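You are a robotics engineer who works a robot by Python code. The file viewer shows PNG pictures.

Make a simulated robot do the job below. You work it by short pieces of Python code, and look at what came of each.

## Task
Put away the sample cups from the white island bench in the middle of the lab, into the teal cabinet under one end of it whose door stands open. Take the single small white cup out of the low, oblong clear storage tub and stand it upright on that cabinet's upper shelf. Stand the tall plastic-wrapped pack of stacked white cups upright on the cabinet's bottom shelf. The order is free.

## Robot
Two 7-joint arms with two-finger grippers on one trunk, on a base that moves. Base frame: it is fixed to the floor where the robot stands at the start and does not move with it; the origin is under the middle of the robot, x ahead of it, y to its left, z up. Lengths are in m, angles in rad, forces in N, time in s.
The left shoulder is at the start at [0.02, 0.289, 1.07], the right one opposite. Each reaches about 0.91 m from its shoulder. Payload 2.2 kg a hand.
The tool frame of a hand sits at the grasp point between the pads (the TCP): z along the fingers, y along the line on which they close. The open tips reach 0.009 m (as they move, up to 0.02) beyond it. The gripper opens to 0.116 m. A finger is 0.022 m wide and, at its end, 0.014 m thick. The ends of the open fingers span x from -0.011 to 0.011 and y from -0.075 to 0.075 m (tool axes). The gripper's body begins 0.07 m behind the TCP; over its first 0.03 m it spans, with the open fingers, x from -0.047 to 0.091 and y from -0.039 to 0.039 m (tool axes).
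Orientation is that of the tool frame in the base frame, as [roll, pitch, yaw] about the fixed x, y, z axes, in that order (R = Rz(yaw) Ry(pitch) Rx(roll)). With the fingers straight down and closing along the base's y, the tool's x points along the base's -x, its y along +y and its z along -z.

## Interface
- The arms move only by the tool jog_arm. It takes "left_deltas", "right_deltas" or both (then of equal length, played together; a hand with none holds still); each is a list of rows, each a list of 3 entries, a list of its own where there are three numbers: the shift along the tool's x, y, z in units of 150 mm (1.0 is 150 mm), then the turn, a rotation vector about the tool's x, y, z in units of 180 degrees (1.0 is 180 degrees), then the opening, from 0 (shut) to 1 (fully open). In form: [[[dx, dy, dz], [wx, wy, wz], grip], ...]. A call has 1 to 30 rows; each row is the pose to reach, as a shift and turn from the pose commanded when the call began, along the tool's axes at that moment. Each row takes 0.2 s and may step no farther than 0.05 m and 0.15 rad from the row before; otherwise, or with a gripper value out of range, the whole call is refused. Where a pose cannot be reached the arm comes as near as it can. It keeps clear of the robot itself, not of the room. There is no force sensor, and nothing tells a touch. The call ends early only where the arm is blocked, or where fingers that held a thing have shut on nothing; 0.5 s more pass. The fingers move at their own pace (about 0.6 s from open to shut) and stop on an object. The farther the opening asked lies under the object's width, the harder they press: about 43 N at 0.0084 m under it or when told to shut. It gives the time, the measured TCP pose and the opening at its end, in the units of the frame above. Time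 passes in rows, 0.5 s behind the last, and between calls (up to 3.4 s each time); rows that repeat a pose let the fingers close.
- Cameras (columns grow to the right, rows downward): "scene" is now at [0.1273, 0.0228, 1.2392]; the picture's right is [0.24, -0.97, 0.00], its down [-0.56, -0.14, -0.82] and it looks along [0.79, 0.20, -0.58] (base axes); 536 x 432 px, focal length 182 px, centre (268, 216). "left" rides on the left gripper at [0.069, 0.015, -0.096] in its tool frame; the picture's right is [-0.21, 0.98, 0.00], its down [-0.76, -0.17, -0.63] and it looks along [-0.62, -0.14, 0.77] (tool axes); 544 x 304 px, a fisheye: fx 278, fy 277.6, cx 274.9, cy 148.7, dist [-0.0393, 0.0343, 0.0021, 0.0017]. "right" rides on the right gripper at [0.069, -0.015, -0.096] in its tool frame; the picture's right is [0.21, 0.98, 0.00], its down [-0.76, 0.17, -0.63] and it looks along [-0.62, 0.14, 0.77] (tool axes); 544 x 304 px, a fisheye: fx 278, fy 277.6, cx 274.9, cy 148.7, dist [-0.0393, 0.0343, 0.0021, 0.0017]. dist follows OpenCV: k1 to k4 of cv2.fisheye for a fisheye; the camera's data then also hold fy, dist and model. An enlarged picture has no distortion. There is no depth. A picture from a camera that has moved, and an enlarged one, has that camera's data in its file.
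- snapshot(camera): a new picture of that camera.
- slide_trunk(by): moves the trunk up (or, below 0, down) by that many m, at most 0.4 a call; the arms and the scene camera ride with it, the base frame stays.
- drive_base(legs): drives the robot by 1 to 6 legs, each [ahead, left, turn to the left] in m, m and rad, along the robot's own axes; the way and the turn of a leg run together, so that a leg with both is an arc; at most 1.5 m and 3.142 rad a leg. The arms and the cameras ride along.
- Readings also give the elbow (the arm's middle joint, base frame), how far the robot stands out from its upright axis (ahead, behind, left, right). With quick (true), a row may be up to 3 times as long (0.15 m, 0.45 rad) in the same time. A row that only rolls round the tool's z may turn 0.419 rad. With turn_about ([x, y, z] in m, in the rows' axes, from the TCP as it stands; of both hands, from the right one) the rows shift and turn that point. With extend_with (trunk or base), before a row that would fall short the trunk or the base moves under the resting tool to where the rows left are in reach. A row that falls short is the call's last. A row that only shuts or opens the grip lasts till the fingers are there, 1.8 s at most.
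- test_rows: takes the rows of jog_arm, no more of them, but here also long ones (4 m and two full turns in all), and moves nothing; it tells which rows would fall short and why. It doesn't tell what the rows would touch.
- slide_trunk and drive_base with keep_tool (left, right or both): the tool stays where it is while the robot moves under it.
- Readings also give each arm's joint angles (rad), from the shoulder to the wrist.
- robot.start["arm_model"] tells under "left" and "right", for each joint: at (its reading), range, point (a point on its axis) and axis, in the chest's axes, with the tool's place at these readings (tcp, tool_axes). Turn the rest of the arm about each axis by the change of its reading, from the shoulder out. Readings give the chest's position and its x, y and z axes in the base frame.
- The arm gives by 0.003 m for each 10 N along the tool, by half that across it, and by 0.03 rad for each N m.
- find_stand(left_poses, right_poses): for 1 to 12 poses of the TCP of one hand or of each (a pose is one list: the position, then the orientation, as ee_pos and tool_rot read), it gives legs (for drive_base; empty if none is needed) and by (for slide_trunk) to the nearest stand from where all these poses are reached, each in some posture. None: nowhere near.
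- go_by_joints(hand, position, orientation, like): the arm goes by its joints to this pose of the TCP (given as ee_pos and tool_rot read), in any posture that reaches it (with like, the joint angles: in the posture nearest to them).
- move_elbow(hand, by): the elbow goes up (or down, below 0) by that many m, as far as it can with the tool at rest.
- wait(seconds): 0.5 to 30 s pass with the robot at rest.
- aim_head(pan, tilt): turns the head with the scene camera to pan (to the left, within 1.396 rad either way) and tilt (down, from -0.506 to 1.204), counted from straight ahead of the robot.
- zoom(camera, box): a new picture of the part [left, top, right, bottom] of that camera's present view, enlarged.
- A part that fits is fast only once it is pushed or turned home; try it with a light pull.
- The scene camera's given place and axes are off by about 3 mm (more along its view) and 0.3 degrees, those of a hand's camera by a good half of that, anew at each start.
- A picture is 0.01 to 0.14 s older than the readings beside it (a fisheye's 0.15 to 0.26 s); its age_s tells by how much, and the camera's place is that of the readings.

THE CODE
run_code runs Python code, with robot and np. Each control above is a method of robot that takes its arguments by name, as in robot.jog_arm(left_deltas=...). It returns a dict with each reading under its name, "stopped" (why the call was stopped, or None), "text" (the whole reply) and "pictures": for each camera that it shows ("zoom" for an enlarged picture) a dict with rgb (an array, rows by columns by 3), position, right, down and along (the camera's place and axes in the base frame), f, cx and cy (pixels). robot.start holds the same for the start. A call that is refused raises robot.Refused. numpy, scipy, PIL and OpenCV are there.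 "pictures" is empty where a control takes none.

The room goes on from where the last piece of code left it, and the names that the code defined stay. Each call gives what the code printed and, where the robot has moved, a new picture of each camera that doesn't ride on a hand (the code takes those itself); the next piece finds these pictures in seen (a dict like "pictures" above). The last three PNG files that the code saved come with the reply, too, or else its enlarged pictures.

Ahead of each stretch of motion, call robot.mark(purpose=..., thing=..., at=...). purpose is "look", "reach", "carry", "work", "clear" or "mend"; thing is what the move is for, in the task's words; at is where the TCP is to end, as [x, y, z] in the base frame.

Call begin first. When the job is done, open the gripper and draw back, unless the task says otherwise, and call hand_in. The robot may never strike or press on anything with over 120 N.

Request:
begin()

```text
The code runs in /workdir/runs/start0.
t: 0.0
left_ee_pos: [0.4413, 0.3641, 1.2187]
left_tool_rot: [3.141, -0.003, -3.14]
left_grip_width: 0.1142
left_joint angles: [2.967, -0.075, -0.293, 1.499, 0.12, -1.494, -0.286]
left_elbow: [0.1145, 0.2727, 1.4224]
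right_ee_pos: [0.396, -0.0593, 1.1911]
right_tool_rot: [-3.14, -0.001, 3.141]
right_grip_width: 0.1144
right_joint angles: [2.967, -0.084, 0.562, 1.531, -0.024, -1.417, 0.571]
right_elbow: [0.1089, -0.2408, 1.4209]
trunk travel left (down, up): [-0.213, 0.277]
robot x, y, heading: [-0.0013, 0.0028, -0.0]
stands out: [0.489, 0.294, 0.439, 0.349]
chest position: [0.0034, 0.0015, 1.0687]
chest axes: [[1.0, 0.0, -0.0029], [0.0, 1.0, -0.0012], [0.0029, 0.0012, 1.0]]
head pan, tilt: [0.244, 0.611]
at 0 s; pictures: scene
```

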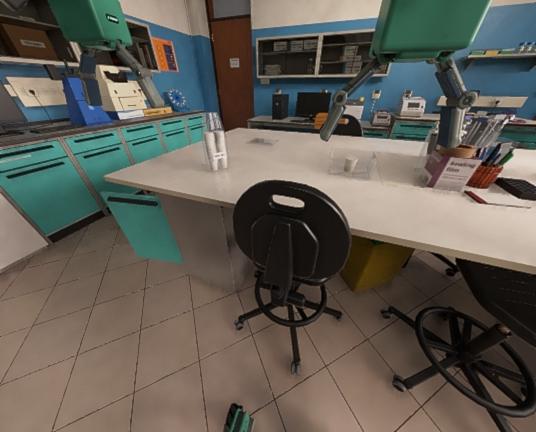

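```python
print(robot.start.keys())
for k,v in robot.start.items():
    if k not in('pictures','text'): print(k,v)
p=robot.start['pictures']['scene']
print({k:v for k,v in p.items() if k!='rgb'})
from PIL import Image
def save(p,name,s=1):
    im=Image.fromarray(p['rgb'])
    if s!=1: im=im.resize((int(im.width*s),int(im.height*s)),Image.LANCZOS)
    im.save(name)
z=robot.zoom(camera='scene',box=[90,90,290,290]); save(z['pictures']['zoom'],'a.png'); print(z['text'])
z2=robot.zoom(camera='scene',box=[310,120,410,200]); save(z2['pictures']['zoom'],'b.png')
z3=robot.zoom(camera='scene',box=[0,0,536,432]); save(z3['pictures']['zoom'],'c.png')
print({k:v for k,v in z['pictures']['zoom'].items() if k!='rgb'}, z['pictures']['zoom']['rgb'].shape)
```

```text
dict_keys(['stopped', 'text', 't', 'left_ee_pos', 'left_tool_rot', 'left_grip_width', 'left_joint angles', 'left_elbow', 'right_ee_pos', 'right_tool_rot', 'right_grip_width', 'right_joint angles', 'right_elbow', 'trunk travel left (down, up)', 'robot x, y, heading', 'stands out', 'chest position', 'chest axes', 'head pan, tilt', 'pictures', 'arm_model'])
stopped None
t 0.0
left_ee_pos [0.4413, 0.3641, 1.2187]
left_tool_rot [3.141, -0.003, -3.14]
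left_grip_width 0.1142
left_joint angles [2.967, -0.075, -0.293, 1.499, 0.12, -1.494, -0.286]
left_elbow [0.1145, 0.2727, 1.4224]
right_ee_pos [0.396, -0.0593, 1.1911]
right_tool_rot [-3.14, -0.001, 3.141]
right_grip_width 0.1144
right_joint angles [2.967, -0.084, 0.562, 1.531, -0.024, -1.417, 0.571]
right_elbow [0.1089, -0.2408, 1.4209]
trunk travel left (down, up) [-0.213, 0.277]
robot x, y, heading [-0.0013, 0.0028, -0.0]
stands out [0.489, 0.294, 0.439, 0.349]
chest position [0.0034, 0.0015, 1.0687]
chest axes [[1.0, 0.0, -0.0029], [0.0, 1.0, -0.0012], [0.0029, 0.0012, 1.0]]
head pan, tilt [0.244, 0.611]
arm_model {'left': {'at': [2.96706, -0.07435, -0.29287, 1.49906, 0.12095, -1.49435, -0.28658], 'range': [[-1.15192, 2.96706], [-0.40143, 2.56563], [-2.56563, 2.56563], [0.03491, 2.51327], [-2.86234, 2.86234], [-2.00713, 2.00713], [-3.00197, 3.00197]], 'point': [[0.0169, 0.2143, 0.0013], [0.0169, 0.2873, 0.0014], [0.0355, 0.279, 0.1087], [0.1085, 0.2688, 0.3546], [0.2146, 0.2961, 0.3779], [0.4332, 0.3605, 0.3616], [0.4335, 0.3606, 0.3066]], 'axis': [[0.0, -1.0, -0.0012], [-0.9853, -0.0002, 0.1708], [-0.1703, 0.0755, -0.9825], [-0.2723, 0.9546, 0.1205], [-0.9568, -0.2819, 0.0713], [0.2826, -0.9592, -0.0002], [-0.0048, -0.0016, 1.0]], 'slides': [False, False, False, False, False, False, False], 'tcp': [0.4342, 0.3608, 0.154], 'tool_axes': [[-1.0, 0.0001, -0.0048], [0.0001, 1.0, 0.0016], [0.0048, 0.0016, -1.0]]}, 'right': {'at': [2.96654, -0.0836, 0.56182, 1.53065, -0.02426, -1.41703, 0.57072], 'range': [[-1.15192, 2.96706], [-0.40143, 2.56563], [-2.56563, 2.56563], [0.03491, 2.51327], [-2.86234, 2.86234], [-2.00713, 2.00713], [-3.00197, 3.00197]], 'point': [[0.0169, -0.2169, 0.0008], [0.0169, -0.2899, 0.0007], [0.0356, -0.2809, 0.1079], [0.1049, -0.2433, 0.3522], [0.1987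, -0.184, 0.3672], [0.3889, -0.062, 0.3332], [0.3891, -0.0619, 0.2782]], 'axis': [[0.0, -1.0, -0.0012], [0.9852, 0.0002, -0.1714], [0.1708, 0.0824, 0.9819], [-0.537, 0.8433, 0.0226], [0.8323, 0.534, -0.1487], [0.5401, -0.8416, 0.0014], [0.0046, 0.0013, -1.0]], 'slides': [False, False, False, False, False, False, False], 'tcp': [0.3898, -0.0617, 0.1256], 'tool_axes': [[-1.0, 0.0, -0.0046], [0.0, 1.0, 0.0013], [0.0046, 0.0013, -1.0]]}}
{'position': array([0.1273, 0.0228, 1.2392]), 'right': array([ 2.420e-01, -9.703e-01,  5.000e-04]), 'down': array([-0.5593, -0.1399, -0.8171]), 'along': array([ 0.7929,  0.1975, -0.5765]), 'f': 182.1, 'cx': 268.0, 'cy': 216.0, 'age_s': 0.094}
2.16 times; it has an f, cx and cy of its own
{'position': array([0.1273, 0.0228, 1.2392]), 'right': array([ 2.420e-01, -9.703e-01,  5.000e-04]), 'down': array([-0.5593, -0.1399, -0.8171]), 'along': array([ 0.7929,  0.1975, -0.5765]), 'f': 393.3, 'cx': 436.5, 'cy': 272.2, 'age_s': 0.094} (432, 536, 3)
at 0 s; pictures: a.png, b.png, c.png
```

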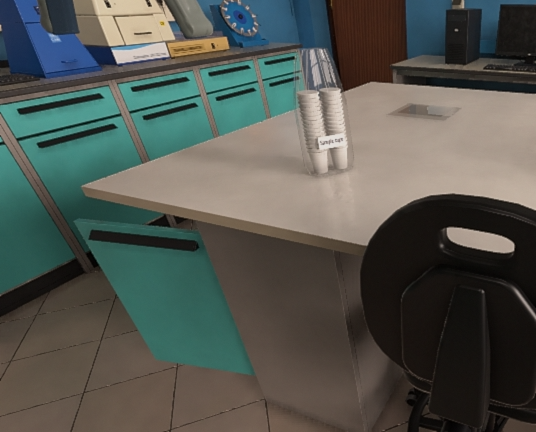

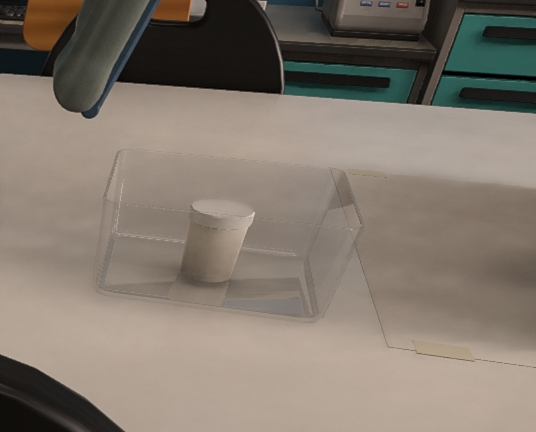

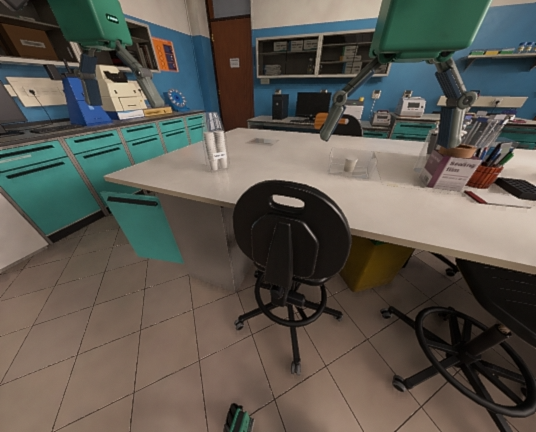

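```python
import cv2
from scipy.spatial.transform import Rotation as Rot
np.set_printoptions(precision=4,suppress=True)
def ray(p,u,v):
    if 'dist' in p and p.get('dist') is not None:
        K=np.array([[p['f'],0,p['cx']],[0,p.get('fy',p['f']),p['cy']],[0,0,1.]])
        xy=cv2.fisheye.undistortPoints(np.array([[[u,v]]],float),K,np.array(p['dist'],float))[0,0]
        x,y=xy
    else:
        x=(u-p['cx'])/p['f']; y=(v-p['cy'])/p.get('fy',p['f'])
    d=np.array(p['right'])*x+np.array(p['down'])*y+np.array(p['along'])
    return np.array(p['position']),d/np.linalg.norm(d)
def hit(p,u,v,z=0,ax=2):
    o,d=ray(p,u,v); return o+d*(z-o[ax])/d[ax]
def proj(p,X):
    d=np.array(X,float)-p['position']; c=np.array([d@p['right'],d@p['down'],d@p['along']])
    if 'dist' in p and p.get('dist') is not None:
        K=np.array([[p['f'],0,p['cx']],[0,p.get('fy',p['f']),p['cy']],[0,0,1.]])
        return cv2.fisheye.projectPoints(c.reshape(1,1,3),np.zeros(3),np.zeros(3),K,np.array(p['dist'],float))[0][0,0]
    return np.array([p['cx']+p['f']*c[0]/c[2],p['cy']+p['f']*c[1]/c[2]])
def tri(*rs):
    A=np.zeros((3,3));b=np.zeros(3)
    for o,d in rs:
        M=np.eye(3)-np.outer(d,d);A+=M;b+=M@o
    X=np.linalg.solve(A,b)
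    return X,[round(float(np.linalg.norm(np.cross(X-o,d))),4) for o,d in rs]
def zoom(cam,box,name=None):
    q=robot.zoom(camera=cam,box=[int(b) for b in box])['pictures']['zoom']
    if name: save(q,name,2)
    return q
P0=p
Z0a=z['pictures']['zoom'];Z0b=z2['pictures']['zoom']
print('floor cabinet corners',hit(Z0a,268,402),hit(Z0a,366,440),hit(P0,186,277),hit(P0,235,293))
print('door bottom',hit(Z0a,157,359,0.1),hit(Z0a,254,375,0.1))
for h in (0.75,0.8,0.85,0.9):
    print(h,'corner',hit(Z0a,82,186,h),'edge',hit(Z0a,364,247,h),hit(P0,535,265,h),'far',hit(Z0a,371,83,h),'pack',hit(Z0a,328,172,h),'cup',hit(Z0b,205,275,h))
print('chair feet',[hit(P0,*q) for q in [(238,328),(296,372),(341,319),(398,388),(385,316)]])
a=zoom('scene',[185,100,255,180],'a.png'); Z0pack=a
b=zoom('scene',[200,160,400,400],'b.png')
c=zoom('scene',[0,100,200,300],'c.png')
```

```text
floor cabinet corners [0.8661 0.853  0.    ] [0.8116 0.4403 0.    ] [0.8509 0.879  0.    ] [0.8161 0.445  0.    ]
door bottom [0.8758 1.3109 0.1   ] [0.8976 0.9038 0.1   ]
0.75 corner [0.9847 1.3787 0.75  ] edge [0.859  0.3824 0.75  ] [ 0.7405 -0.7537  0.75  ] far [2.8508 1.1595 0.75  ] pack [1.2805 0.6877 0.75  ] cup [ 1.4835 -0.2327  0.75  ]
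0.8 corner [0.8971 1.2401 0.8   ] edge [0.7842 0.3456 0.8   ] [ 0.6778 -0.6743  0.8   ] far [2.5724 1.0433 0.8   ] pack [1.1627 0.6198 0.8   ] cup [ 1.3448 -0.2066  0.8   ]
0.85 corner [0.8095 1.1015 0.85  ] edge [0.7094 0.3089 0.85  ] [ 0.6151 -0.5949  0.85  ] far [2.2941 0.9271 0.85  ] pack [1.0448 0.5518 0.85  ] cup [ 1.2062 -0.1805  0.85  ]
0.9 corner [0.7218 0.9629 0.9   ] edge [0.6347 0.2721 0.9   ] [ 0.5524 -0.5156  0.9   ] far [2.0157 0.8109 0.9   ] pack [0.9269 0.4838 0.9   ] cup [ 1.0676 -0.1544  0.9   ]
chair feet [array([0.597 , 0.3343, 0.    ]), array([ 0.468 , -0.0467,  0.    ]), array([ 0.8117, -0.3001,  0.    ]), array([ 0.5294, -0.5539,  0.    ]), array([ 0.9026, -0.5851,  0.    ])]
at 0 s; pictures: a.png, b.png, c.png
```

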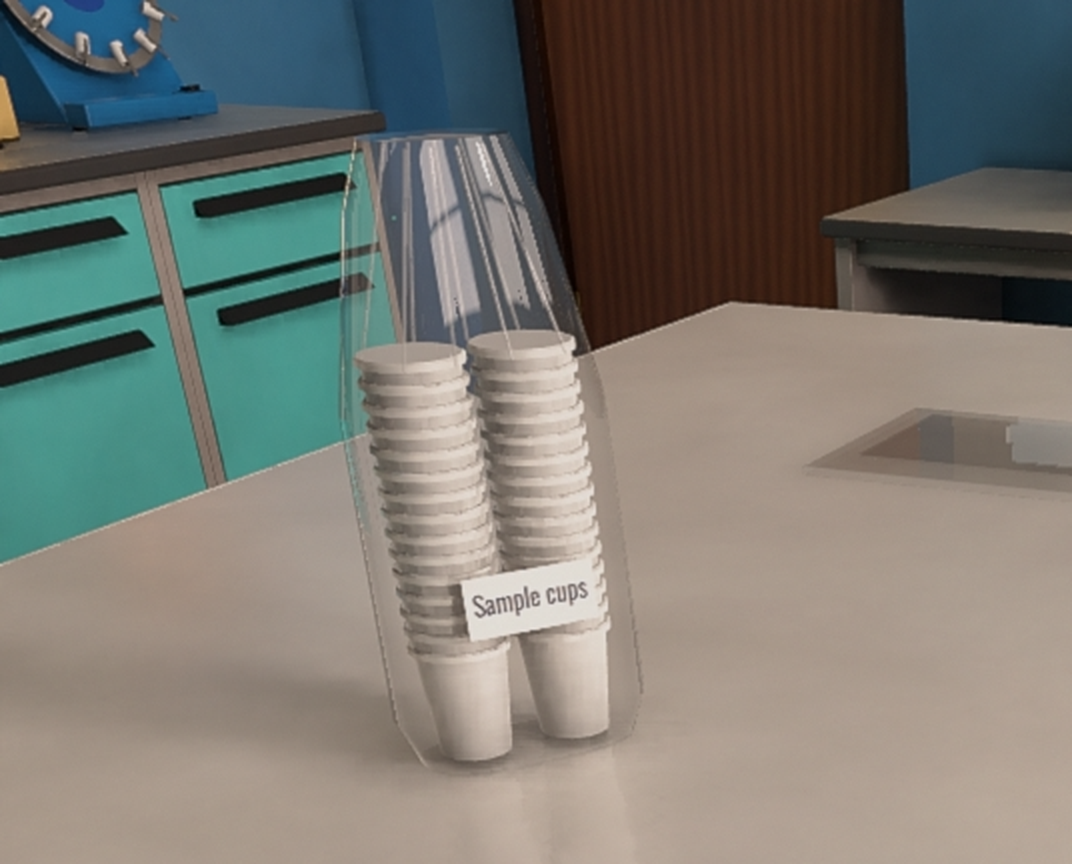

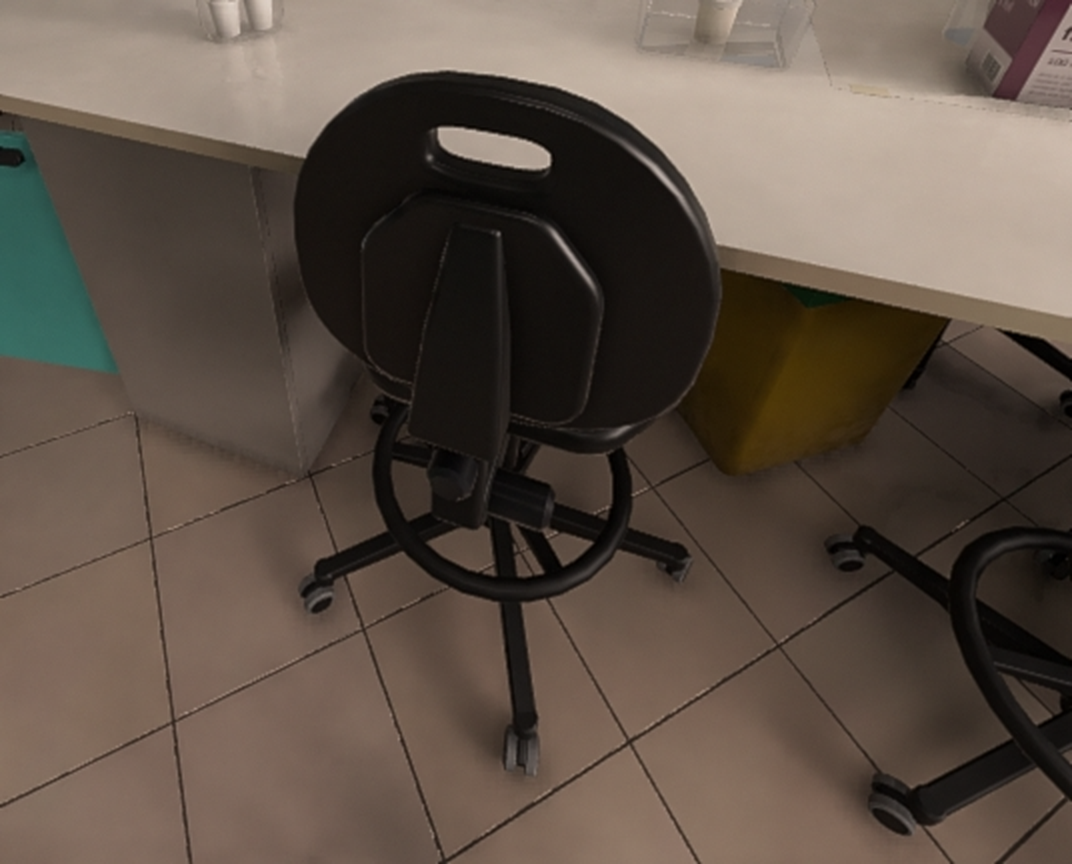

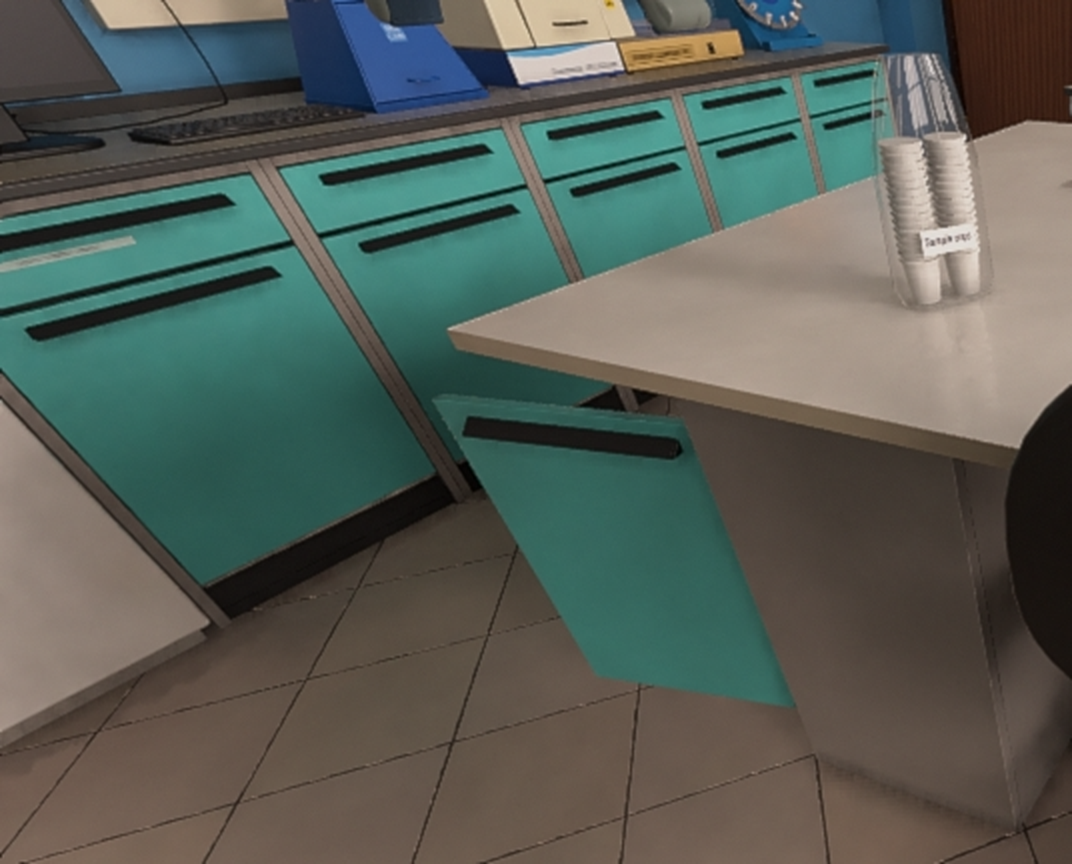

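```python
L0=robot.snapshot(camera='left')['pictures']['left'];R0=robot.snapshot(camera='right')['pictures']['right']
save(L0,'a.png',2);save(R0,'b.png',2)
print({k:v for k,v in L0.items() if k!='rgb'});print({k:v for k,v in R0.items() if k!='rgb'})
print(hit(P0,237,405,0.1),hit(P0,237,405,0.2))
```

```text
{'position': array([0.371 , 0.3784, 1.3151]), 'right': array([ 0.215 ,  0.9766, -0.0024]), 'down': array([ 0.7565, -0.1649,  0.633 ]), 'along': array([ 0.6178, -0.1379, -0.7742]), 'f': 278.0, 'cx': 274.9, 'cy': 148.7, 'fy': 277.6, 'dist': array([-0.0393,  0.0343,  0.0021,  0.0017]), 'model': 'fisheye', 'age_s': 0.162}
{'position': array([ 0.3288, -0.0743,  1.2879]), 'right': array([-0.2141,  0.9768, -0.0002]), 'down': array([0.7572, 0.1661, 0.6316]), 'along': array([ 0.6171,  0.135 , -0.7752]), 'f': 278.0, 'cx': 274.9, 'cy': 148.7, 'fy': 277.6, 'dist': array([-0.0393,  0.0343,  0.0021,  0.0017]), 'model': 'fisheye', 'age_s': 0.21}
[0.2642 0.1967 0.1   ] [0.2522 0.1814 0.2   ]
at 0 s; pictures: a.png, b.png
```

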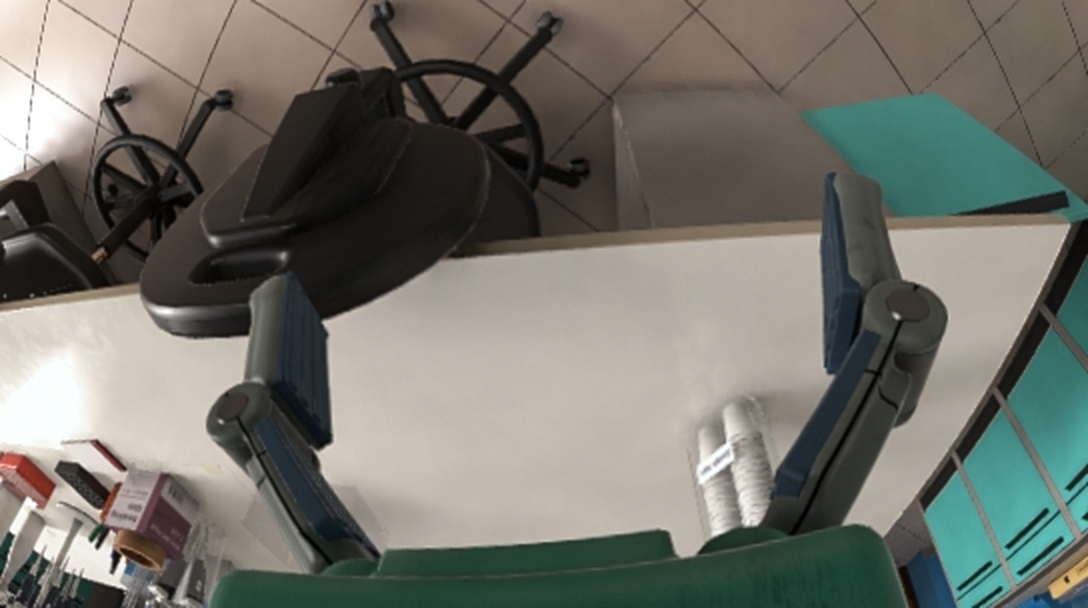

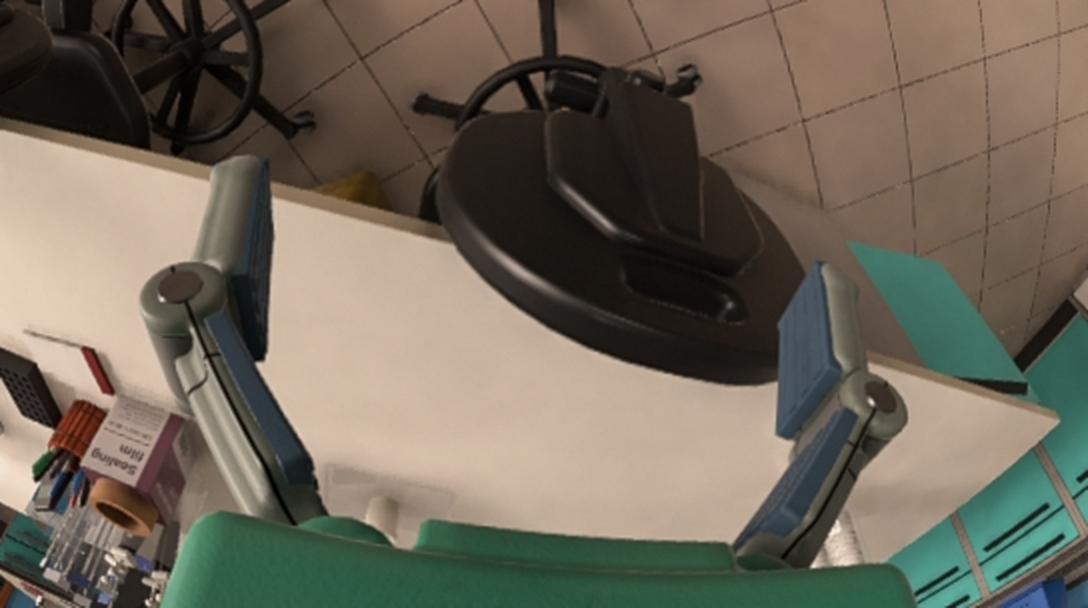

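```python
print('corner',tri(ray(Z0a,82,186),ray(L0,1071/2,222/2),ray(R0,1060/2,421/2)))
zl=zoom('left',[320,180,420,280],'a.png'); zr=zoom('right',[140,200,250,280],'b.png'); zc=zoom('left',[470,70,544,150],'c.png')
print(zl['rgb'].shape)
```

```text
corner (array([0.7176, 0.9504, 0.9035]), [0.0031, 0.0024, 0.001])
(544, 544, 3)
at 0 s; pictures: a.png, b.png, c.png
```

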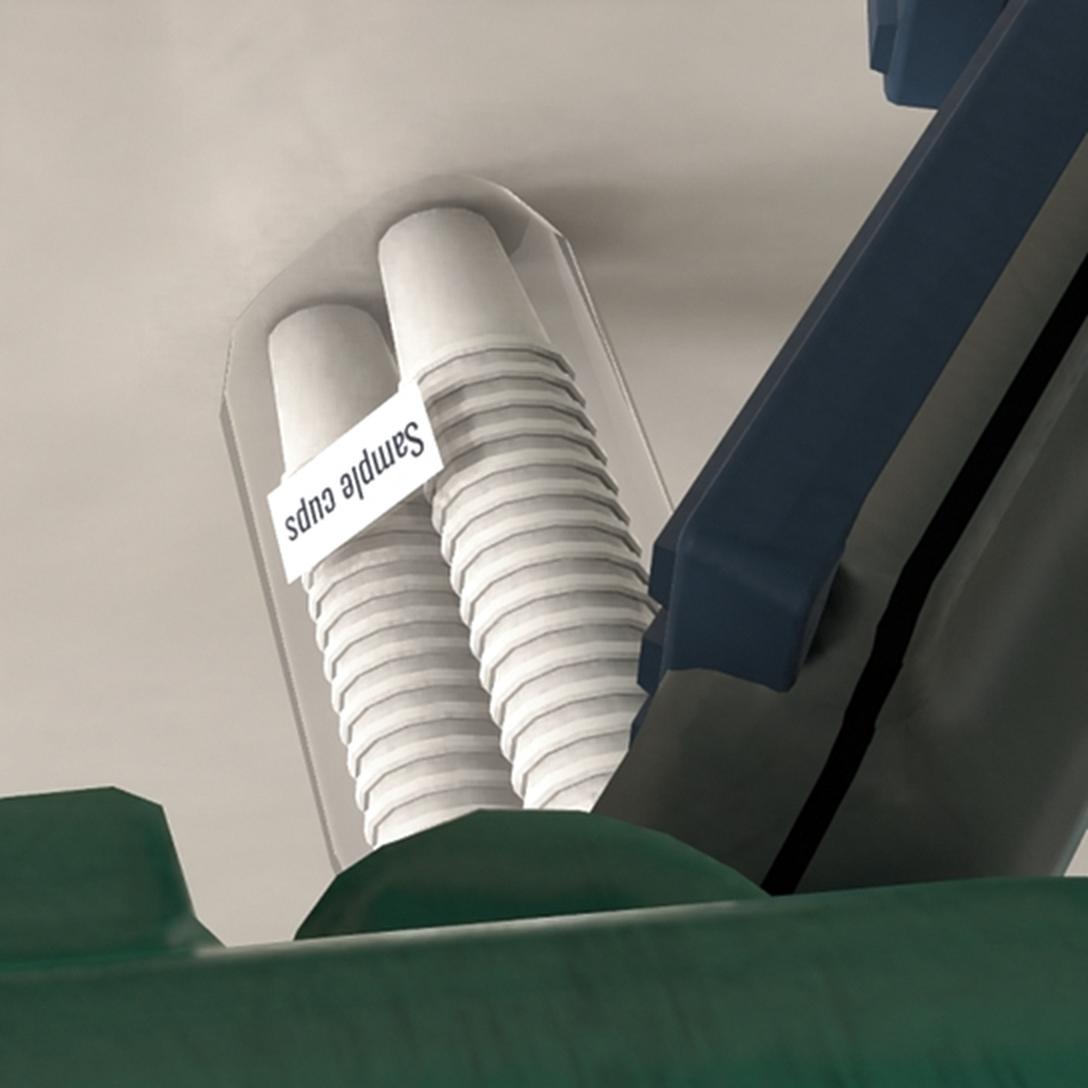

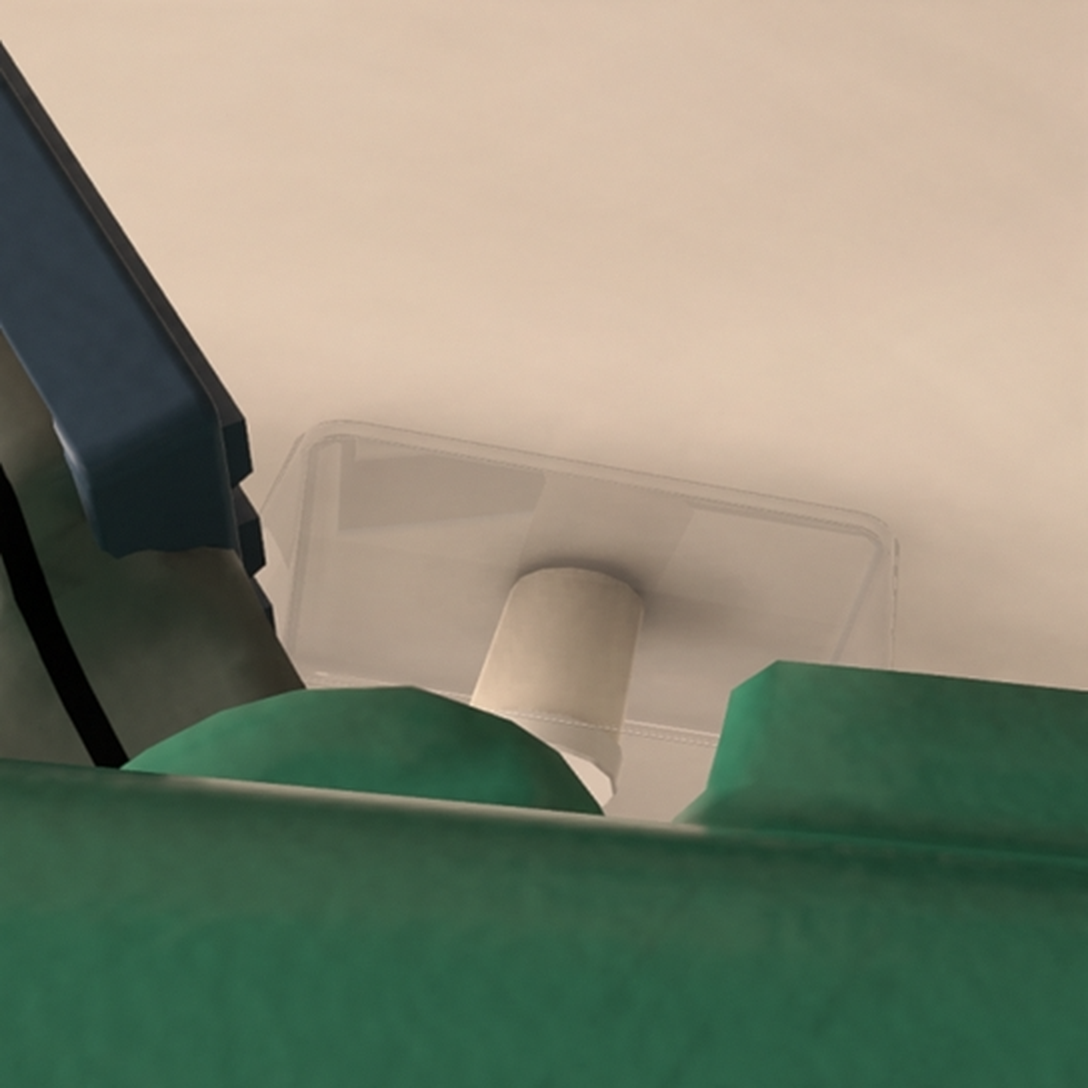

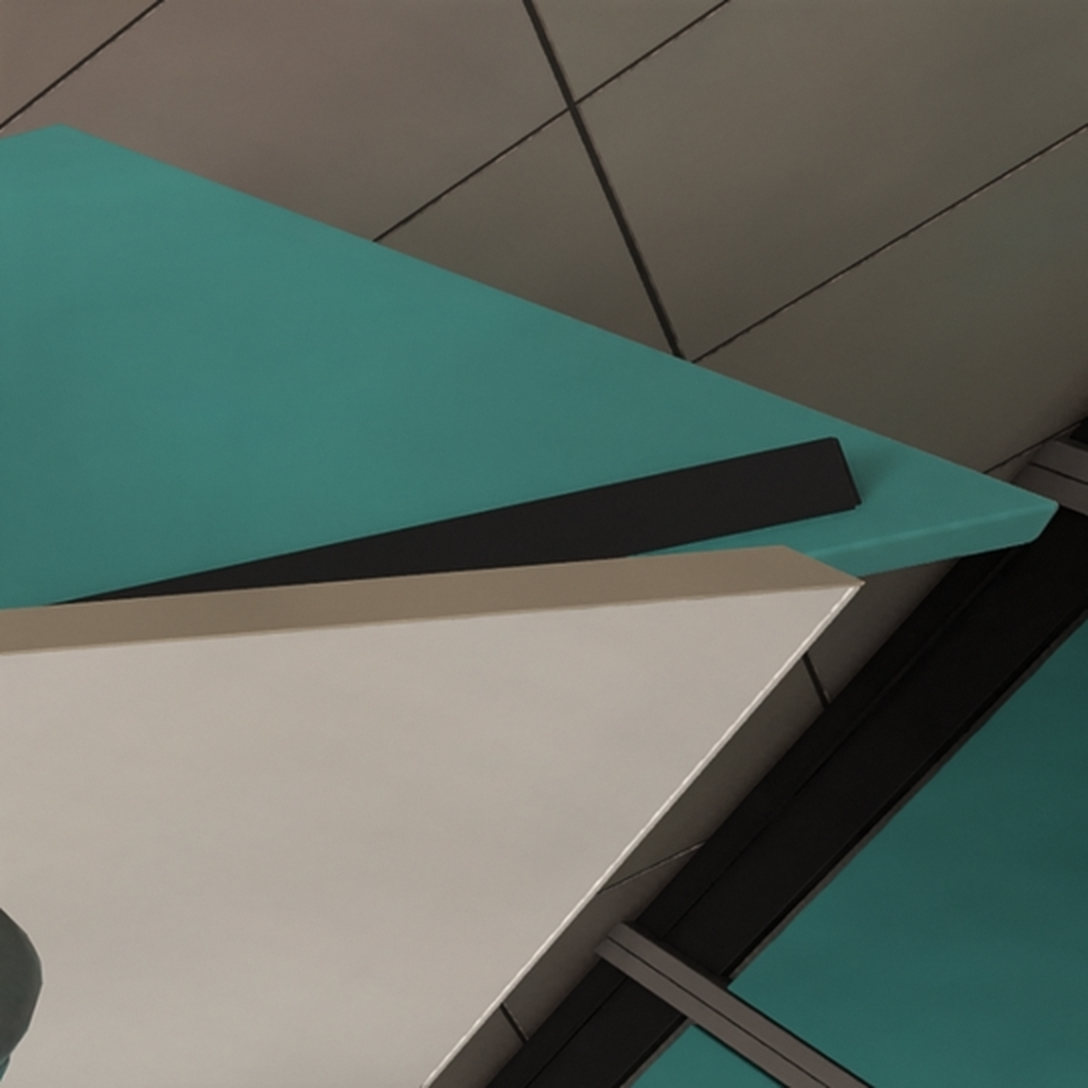

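```python
H=0.90
h2=lambda p,u,v,z=H,ax=2: hit(p,u/2,v/2,z,ax)
r2=lambda p,u,v: ray(p,u/2,v/2)
Z0chair=b;Z0door=c
print('corner',tri(r2(Z0door,448,329),r2(zc,862,582)))
print('door top outer',tri(r2(Z0door,433,401),r2(zc,1056,505)))
print('door bottom outer',tri(r2(Z0door,596,674),r2(zc,62,124)))
print('label',tri(r2(Z0pack,461,581),r2(zl,443,467)),tri(r2(Z0pack,470,640),r2(zl,415,380)),tri(r2(Z0pack,598,615),r2(zl,267,494)),tri(r2(Z0pack,592,558),r2(zl,288,583)))
print('wall cabinet floor',h2(Z0door,225,625,0),h2(Z0door,455,502,0),h2(Z0door,640,412,0),'white',h2(Z0door,205,640,0),h2(Z0door,0,745,0))
print('counter top edge',h2(Z0door,0,190,.9),h2(Z0door,500,105,.9),h2(Z0door,880,45,.9))
print('chair top hole',tri(r2(Z0chair,490,150),ray(R0,690/2,290/2),ray(L0,232/2,268/2)))
Zc=zoom('scene',[325,140,385,185],'a.png')
Zp=zoom('scene',[195,145,240,180],'b.png')
Zr=zoom('scene',[340,180,536,432],'c.png')
```

```text
corner (array([0.7179, 0.9505, 0.9037]), [0.0041, 0.0041])
door top outer (array([0.8708, 1.2968, 0.6942]), [0.0063, 0.0063])
door bottom outer (array([0.8595, 1.2769, 0.1328]), [0.0061, 0.0061])
label (array([0.8854, 0.4684, 0.994 ]), [0.0027, 0.0027]) (array([0.8847, 0.4683, 0.9693]), [0.003, 0.003]) (array([0.9291, 0.4299, 0.9691]), [0.0023, 0.0023]) (array([0.9308, 0.4299, 0.9936]), [0.0025, 0.0025])
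wall cabinet floor [0.8611 2.3515 0.    ] [1.3629 2.3055 0.    ] [1.9113 2.2037 0.    ] white [0.8164 2.3389 0.    ] [0.5203 2.3838 0.    ]
counter top edge [1.0061 2.268  0.9   ] [1.9166 2.237  0.9   ] [3.5323 2.0731 0.9   ]
chair top hole (array([0.5416, 0.0734, 0.9911]), [0.0018, 0.0034, 0.0018])
at 0 s; pictures: a.png, b.png, c.png
```

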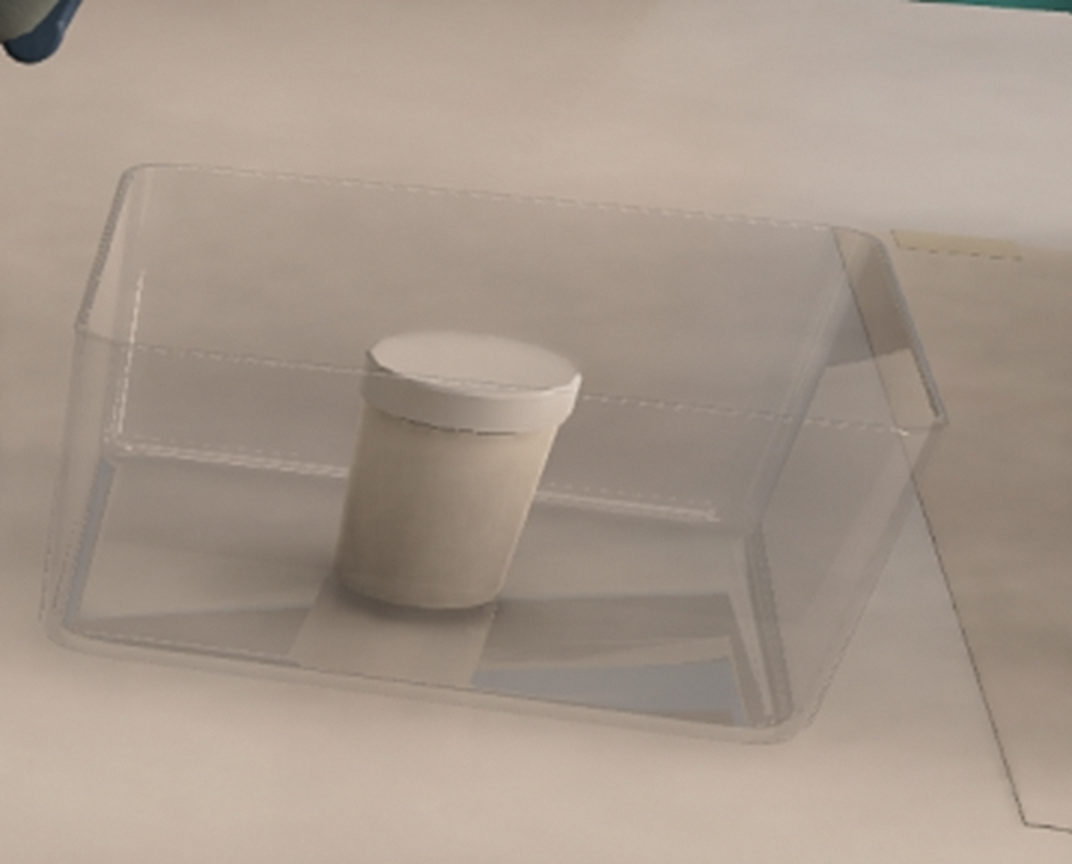

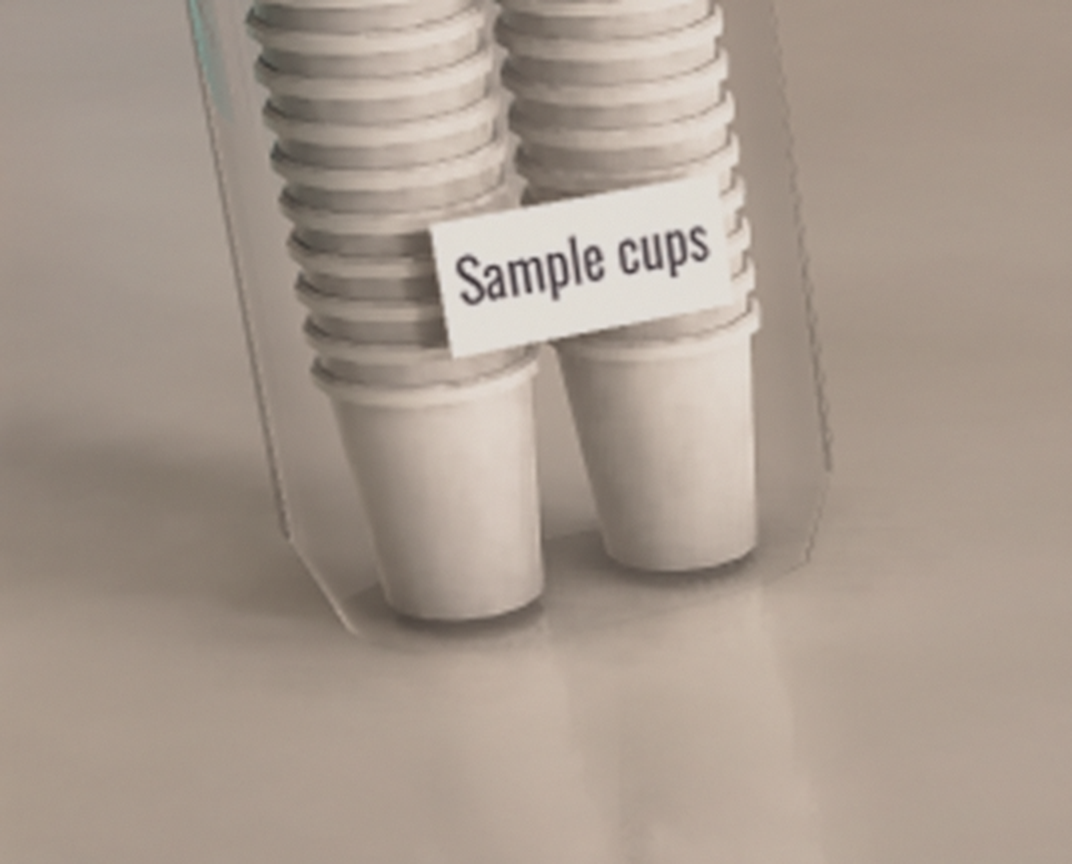

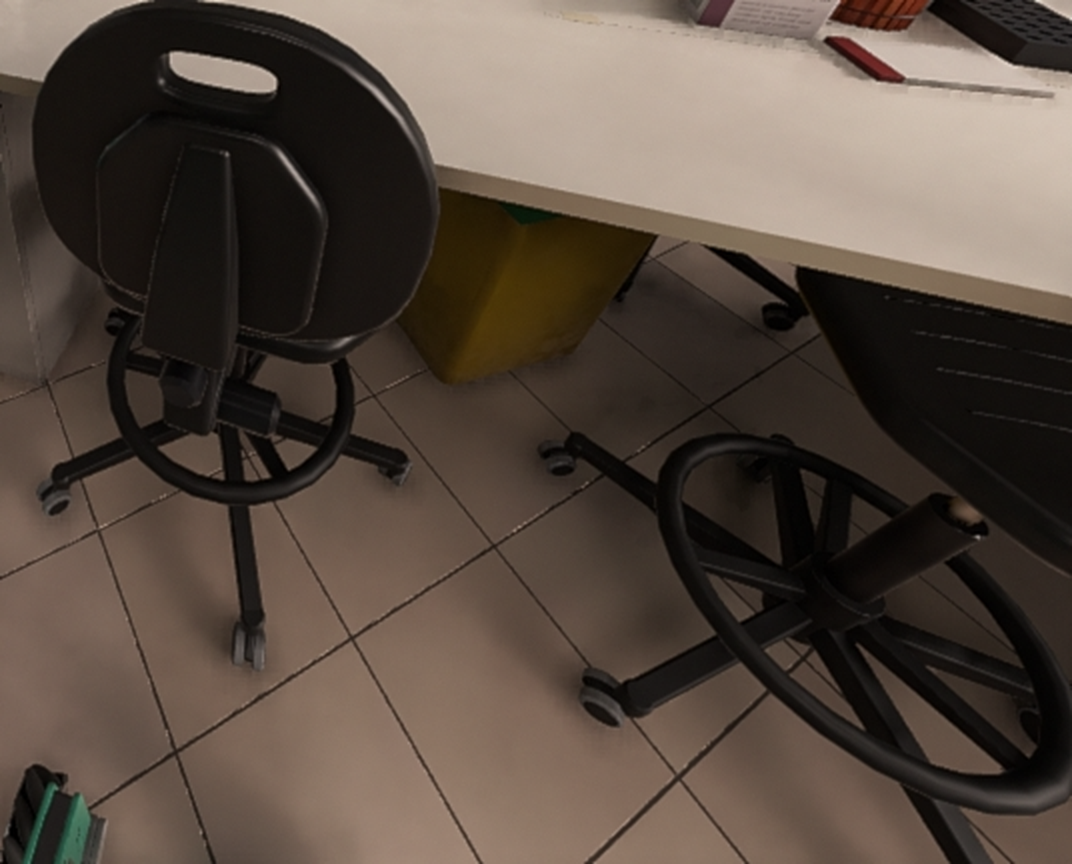

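```python
H=0.902
print('cup base front',tri(r2(Zc,418,607),r2(zr,578,567)))
print('cup base L,R',h2(Zc,336,575,H+.004),h2(Zc,502,590,H+.004))
print('tub base corners',h2(Zc,48,640),h2(Zc,790,745),h2(Zc,105,450),h2(Zc,755,520))
print('tub base corners R',h2(zr,890,515),h2(zr,310,420))
print(tri(r2(Zc,48,640),r2(zr,890,515)),tri(r2(Zc,795,745),r2(zr,310,420)))
for zz in (0.95,0.96,0.97,0.98,0.99):
    print(zz,'lid',h2(Zc,366,354,zz),h2(Zc,582,378,zz),h2(Zc,474,364,zz),'rim',h2(Zc,76,328,zz),h2(Zc,946,430,zz),h2(Zc,125,162,zz),h2(Zc,878,232,zz))
print('pack stacks',h2(Zp,384,592),h2(Zp,545,580),h2(Zp,606,548),h2(Zp,757,538))
print('pack stacks L',h2(zl,380,245),h2(zl,495,235),h2(zl,270,340),h2(zl,380,325))
for zz in (1.07,1.08,1.09,1.1): print(zz,h2(Z0pack,411,353,zz),h2(Z0pack,521,341,zz),h2(Z0pack,356,358,zz),h2(Z0pack,466,350,zz))
print('top',h2(Z0pack,432,135,0.935,0),h2(Z0pack,355,140,0.91,0),h2(Z0pack,510,131,0.96,0))
print('feet',[h2(Zr,*q,0.0) for q in [(55,512),(250,668),(400,484),(560,474),(600,725)]])
print('ring2',[h2(Zr,*q,0.4) for q in [(660,500),(700,620),(800,735),(950,810)]])
```

```text
cup base front (array([ 1.059 , -0.1575,  0.8954]), [0.0026, 0.0026])
cup base L,R [ 1.0526 -0.1308  0.906 ] [ 1.052  -0.1737  0.906 ]
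tub base corners [ 1.0011 -0.0544  0.9   ] [ 0.9761 -0.2342  0.9   ] [ 1.1602 -0.074   0.9   ] [ 1.1442 -0.2557  0.9   ]
tub base corners R [ 0.9937 -0.0604  0.9   ] [ 0.9782 -0.2405  0.9   ]
(array([ 1.0004, -0.0573,  0.8983]), [0.0035, 0.0035]) (array([ 0.9898, -0.2415,  0.8939]), [0.002, 0.002])
0.95 lid [ 1.1079 -0.1333  0.95  ] [ 1.1004 -0.1891  0.95  ] [ 1.106  -0.1617  0.95  ] rim [ 1.1125 -0.0549  0.95  ] [ 1.0783 -0.2764  0.95  ] [ 1.3002 -0.075   0.95  ] [ 1.273  -0.2993  0.95  ]
0.96 lid [ 1.074  -0.1279  0.96  ] [ 1.0667 -0.1818  0.96  ] [ 1.0721 -0.1553  0.96  ] rim [ 1.0784 -0.0522  0.96  ] [ 1.0454 -0.266   0.96  ] [ 1.2596 -0.0717  0.96  ] [ 1.2334 -0.2881  0.96  ]
0.97 lid [ 1.0401 -0.1225  0.97  ] [ 1.0331 -0.1745  0.97  ] [ 1.0383 -0.1489  0.97  ] rim [ 1.0443 -0.0495  0.97  ] [ 1.0125 -0.2557  0.97  ] [ 1.2191 -0.0683  0.97  ] [ 1.1938 -0.277   0.97  ]
0.98 lid [ 1.0062 -0.1171  0.98  ] [ 0.9994 -0.1671  0.98  ] [ 1.0044 -0.1426  0.98  ] rim [ 1.0103 -0.0469  0.98  ] [ 0.9797 -0.2453  0.98  ] [ 1.1785 -0.0649  0.98  ] [ 1.1542 -0.2659  0.98  ]
0.99 lid [ 0.9723 -0.1117  0.99  ] [ 0.9658 -0.1598  0.99  ] [ 0.9706 -0.1362  0.99  ] rim [ 0.9762 -0.0442  0.99  ] [ 0.9468 -0.235   0.99  ] [ 1.138  -0.0615  0.99  ] [ 1.1146 -0.2547  0.99  ]
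pack stacks [0.9237 0.5191 0.9   ] [0.9384 0.489  0.9   ] [0.9592 0.4849 0.9   ] [0.9729 0.4556 0.9   ]
pack stacks L [0.9258 0.4756 0.9   ] [0.9281 0.5073 0.9   ] [0.964  0.4433 0.9   ] [0.9635 0.4752 0.9   ]
1.07 [0.9363 0.5058 1.07  ] [0.9713 0.4724 1.07  ] [0.9212 0.523  1.07  ] [0.9477 0.4862 1.07  ]
1.08 [0.8884 0.4773 1.08  ] [0.9214 0.4458 1.08  ] [0.8743 0.4934 1.08  ] [0.8992 0.4588 1.08  ]
1.09 [0.8406 0.4487 1.09  ] [0.8715 0.4192 1.09  ] [0.8274 0.4639 1.09  ] [0.8507 0.4315 1.09  ]
1.1 [0.7928 0.4202 1.1   ] [0.8216 0.3927 1.1   ] [0.7805 0.4343 1.1   ] [0.8022 0.4041 1.1   ]
top [0.935  0.479  1.1516] [0.91   0.4983 1.1518] [0.96   0.4578 1.1511]
feet [array([0.5916, 0.3232, 0.    ]), array([ 0.4564, -0.0493, -0.    ]), array([ 0.7957, -0.2928,  0.    ]), array([ 0.8892, -0.5919,  0.    ]), array([ 0.5154, -0.5514,  0.    ])]
ring2 [array([ 0.6391, -0.5068,  0.4   ]), array([ 0.5105, -0.5   ,  0.4   ]), array([ 0.4295, -0.5533,  0.4   ]), array([ 0.4042, -0.6573,  0.4   ])]
at 0 s; pictures: none, as the robot has not moved
```

```python
robot.mark(purpose='look',thing='floor between the chairs',at=robot.start['left_ee_pos'])
S=robot.aim_head(pan=-0.85,tilt=0.7); print(S['text'])
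P1=robot.snapshot(camera='scene')['pictures']['scene']; save(P1,'a.png',2)
```

```text
t: 1.7
left_ee_pos: [0.4409, 0.3639, 1.2189]
left_tool_rot: [-3.141, -0.003, -3.14]
left_grip_width: 0.1142
left_joint angles: [2.967, -0.073, -0.293, 1.499, 0.12, -1.496, -0.286]
left_elbow: [0.1136, 0.2739, 1.4214]
right_ee_pos: [0.396, -0.0595, 1.1913]
right_tool_rot: [-3.14, -0.001, 3.141]
right_grip_width: 0.1144
right_joint angles: [2.965, -0.084, 0.562, 1.529, -0.024, -1.419, 0.571]
right_elbow: [0.1104, -0.2413, 1.4214]
trunk travel left (down, up): [-0.213, 0.277]
robot x, y, heading: [-0.0013, 0.0028, -0.0]
stands out: [0.489, 0.294, 0.439, 0.349]
chest position: [0.0033, 0.0014, 1.0687]
chest axes: [[1.0, 0.0, -0.0028], [0.0, 1.0, -0.0011], [0.0028, 0.0011, 1.0]]
head pan, tilt: [-0.848, 0.702]
at 2 s; pictures: scene, a.png
```

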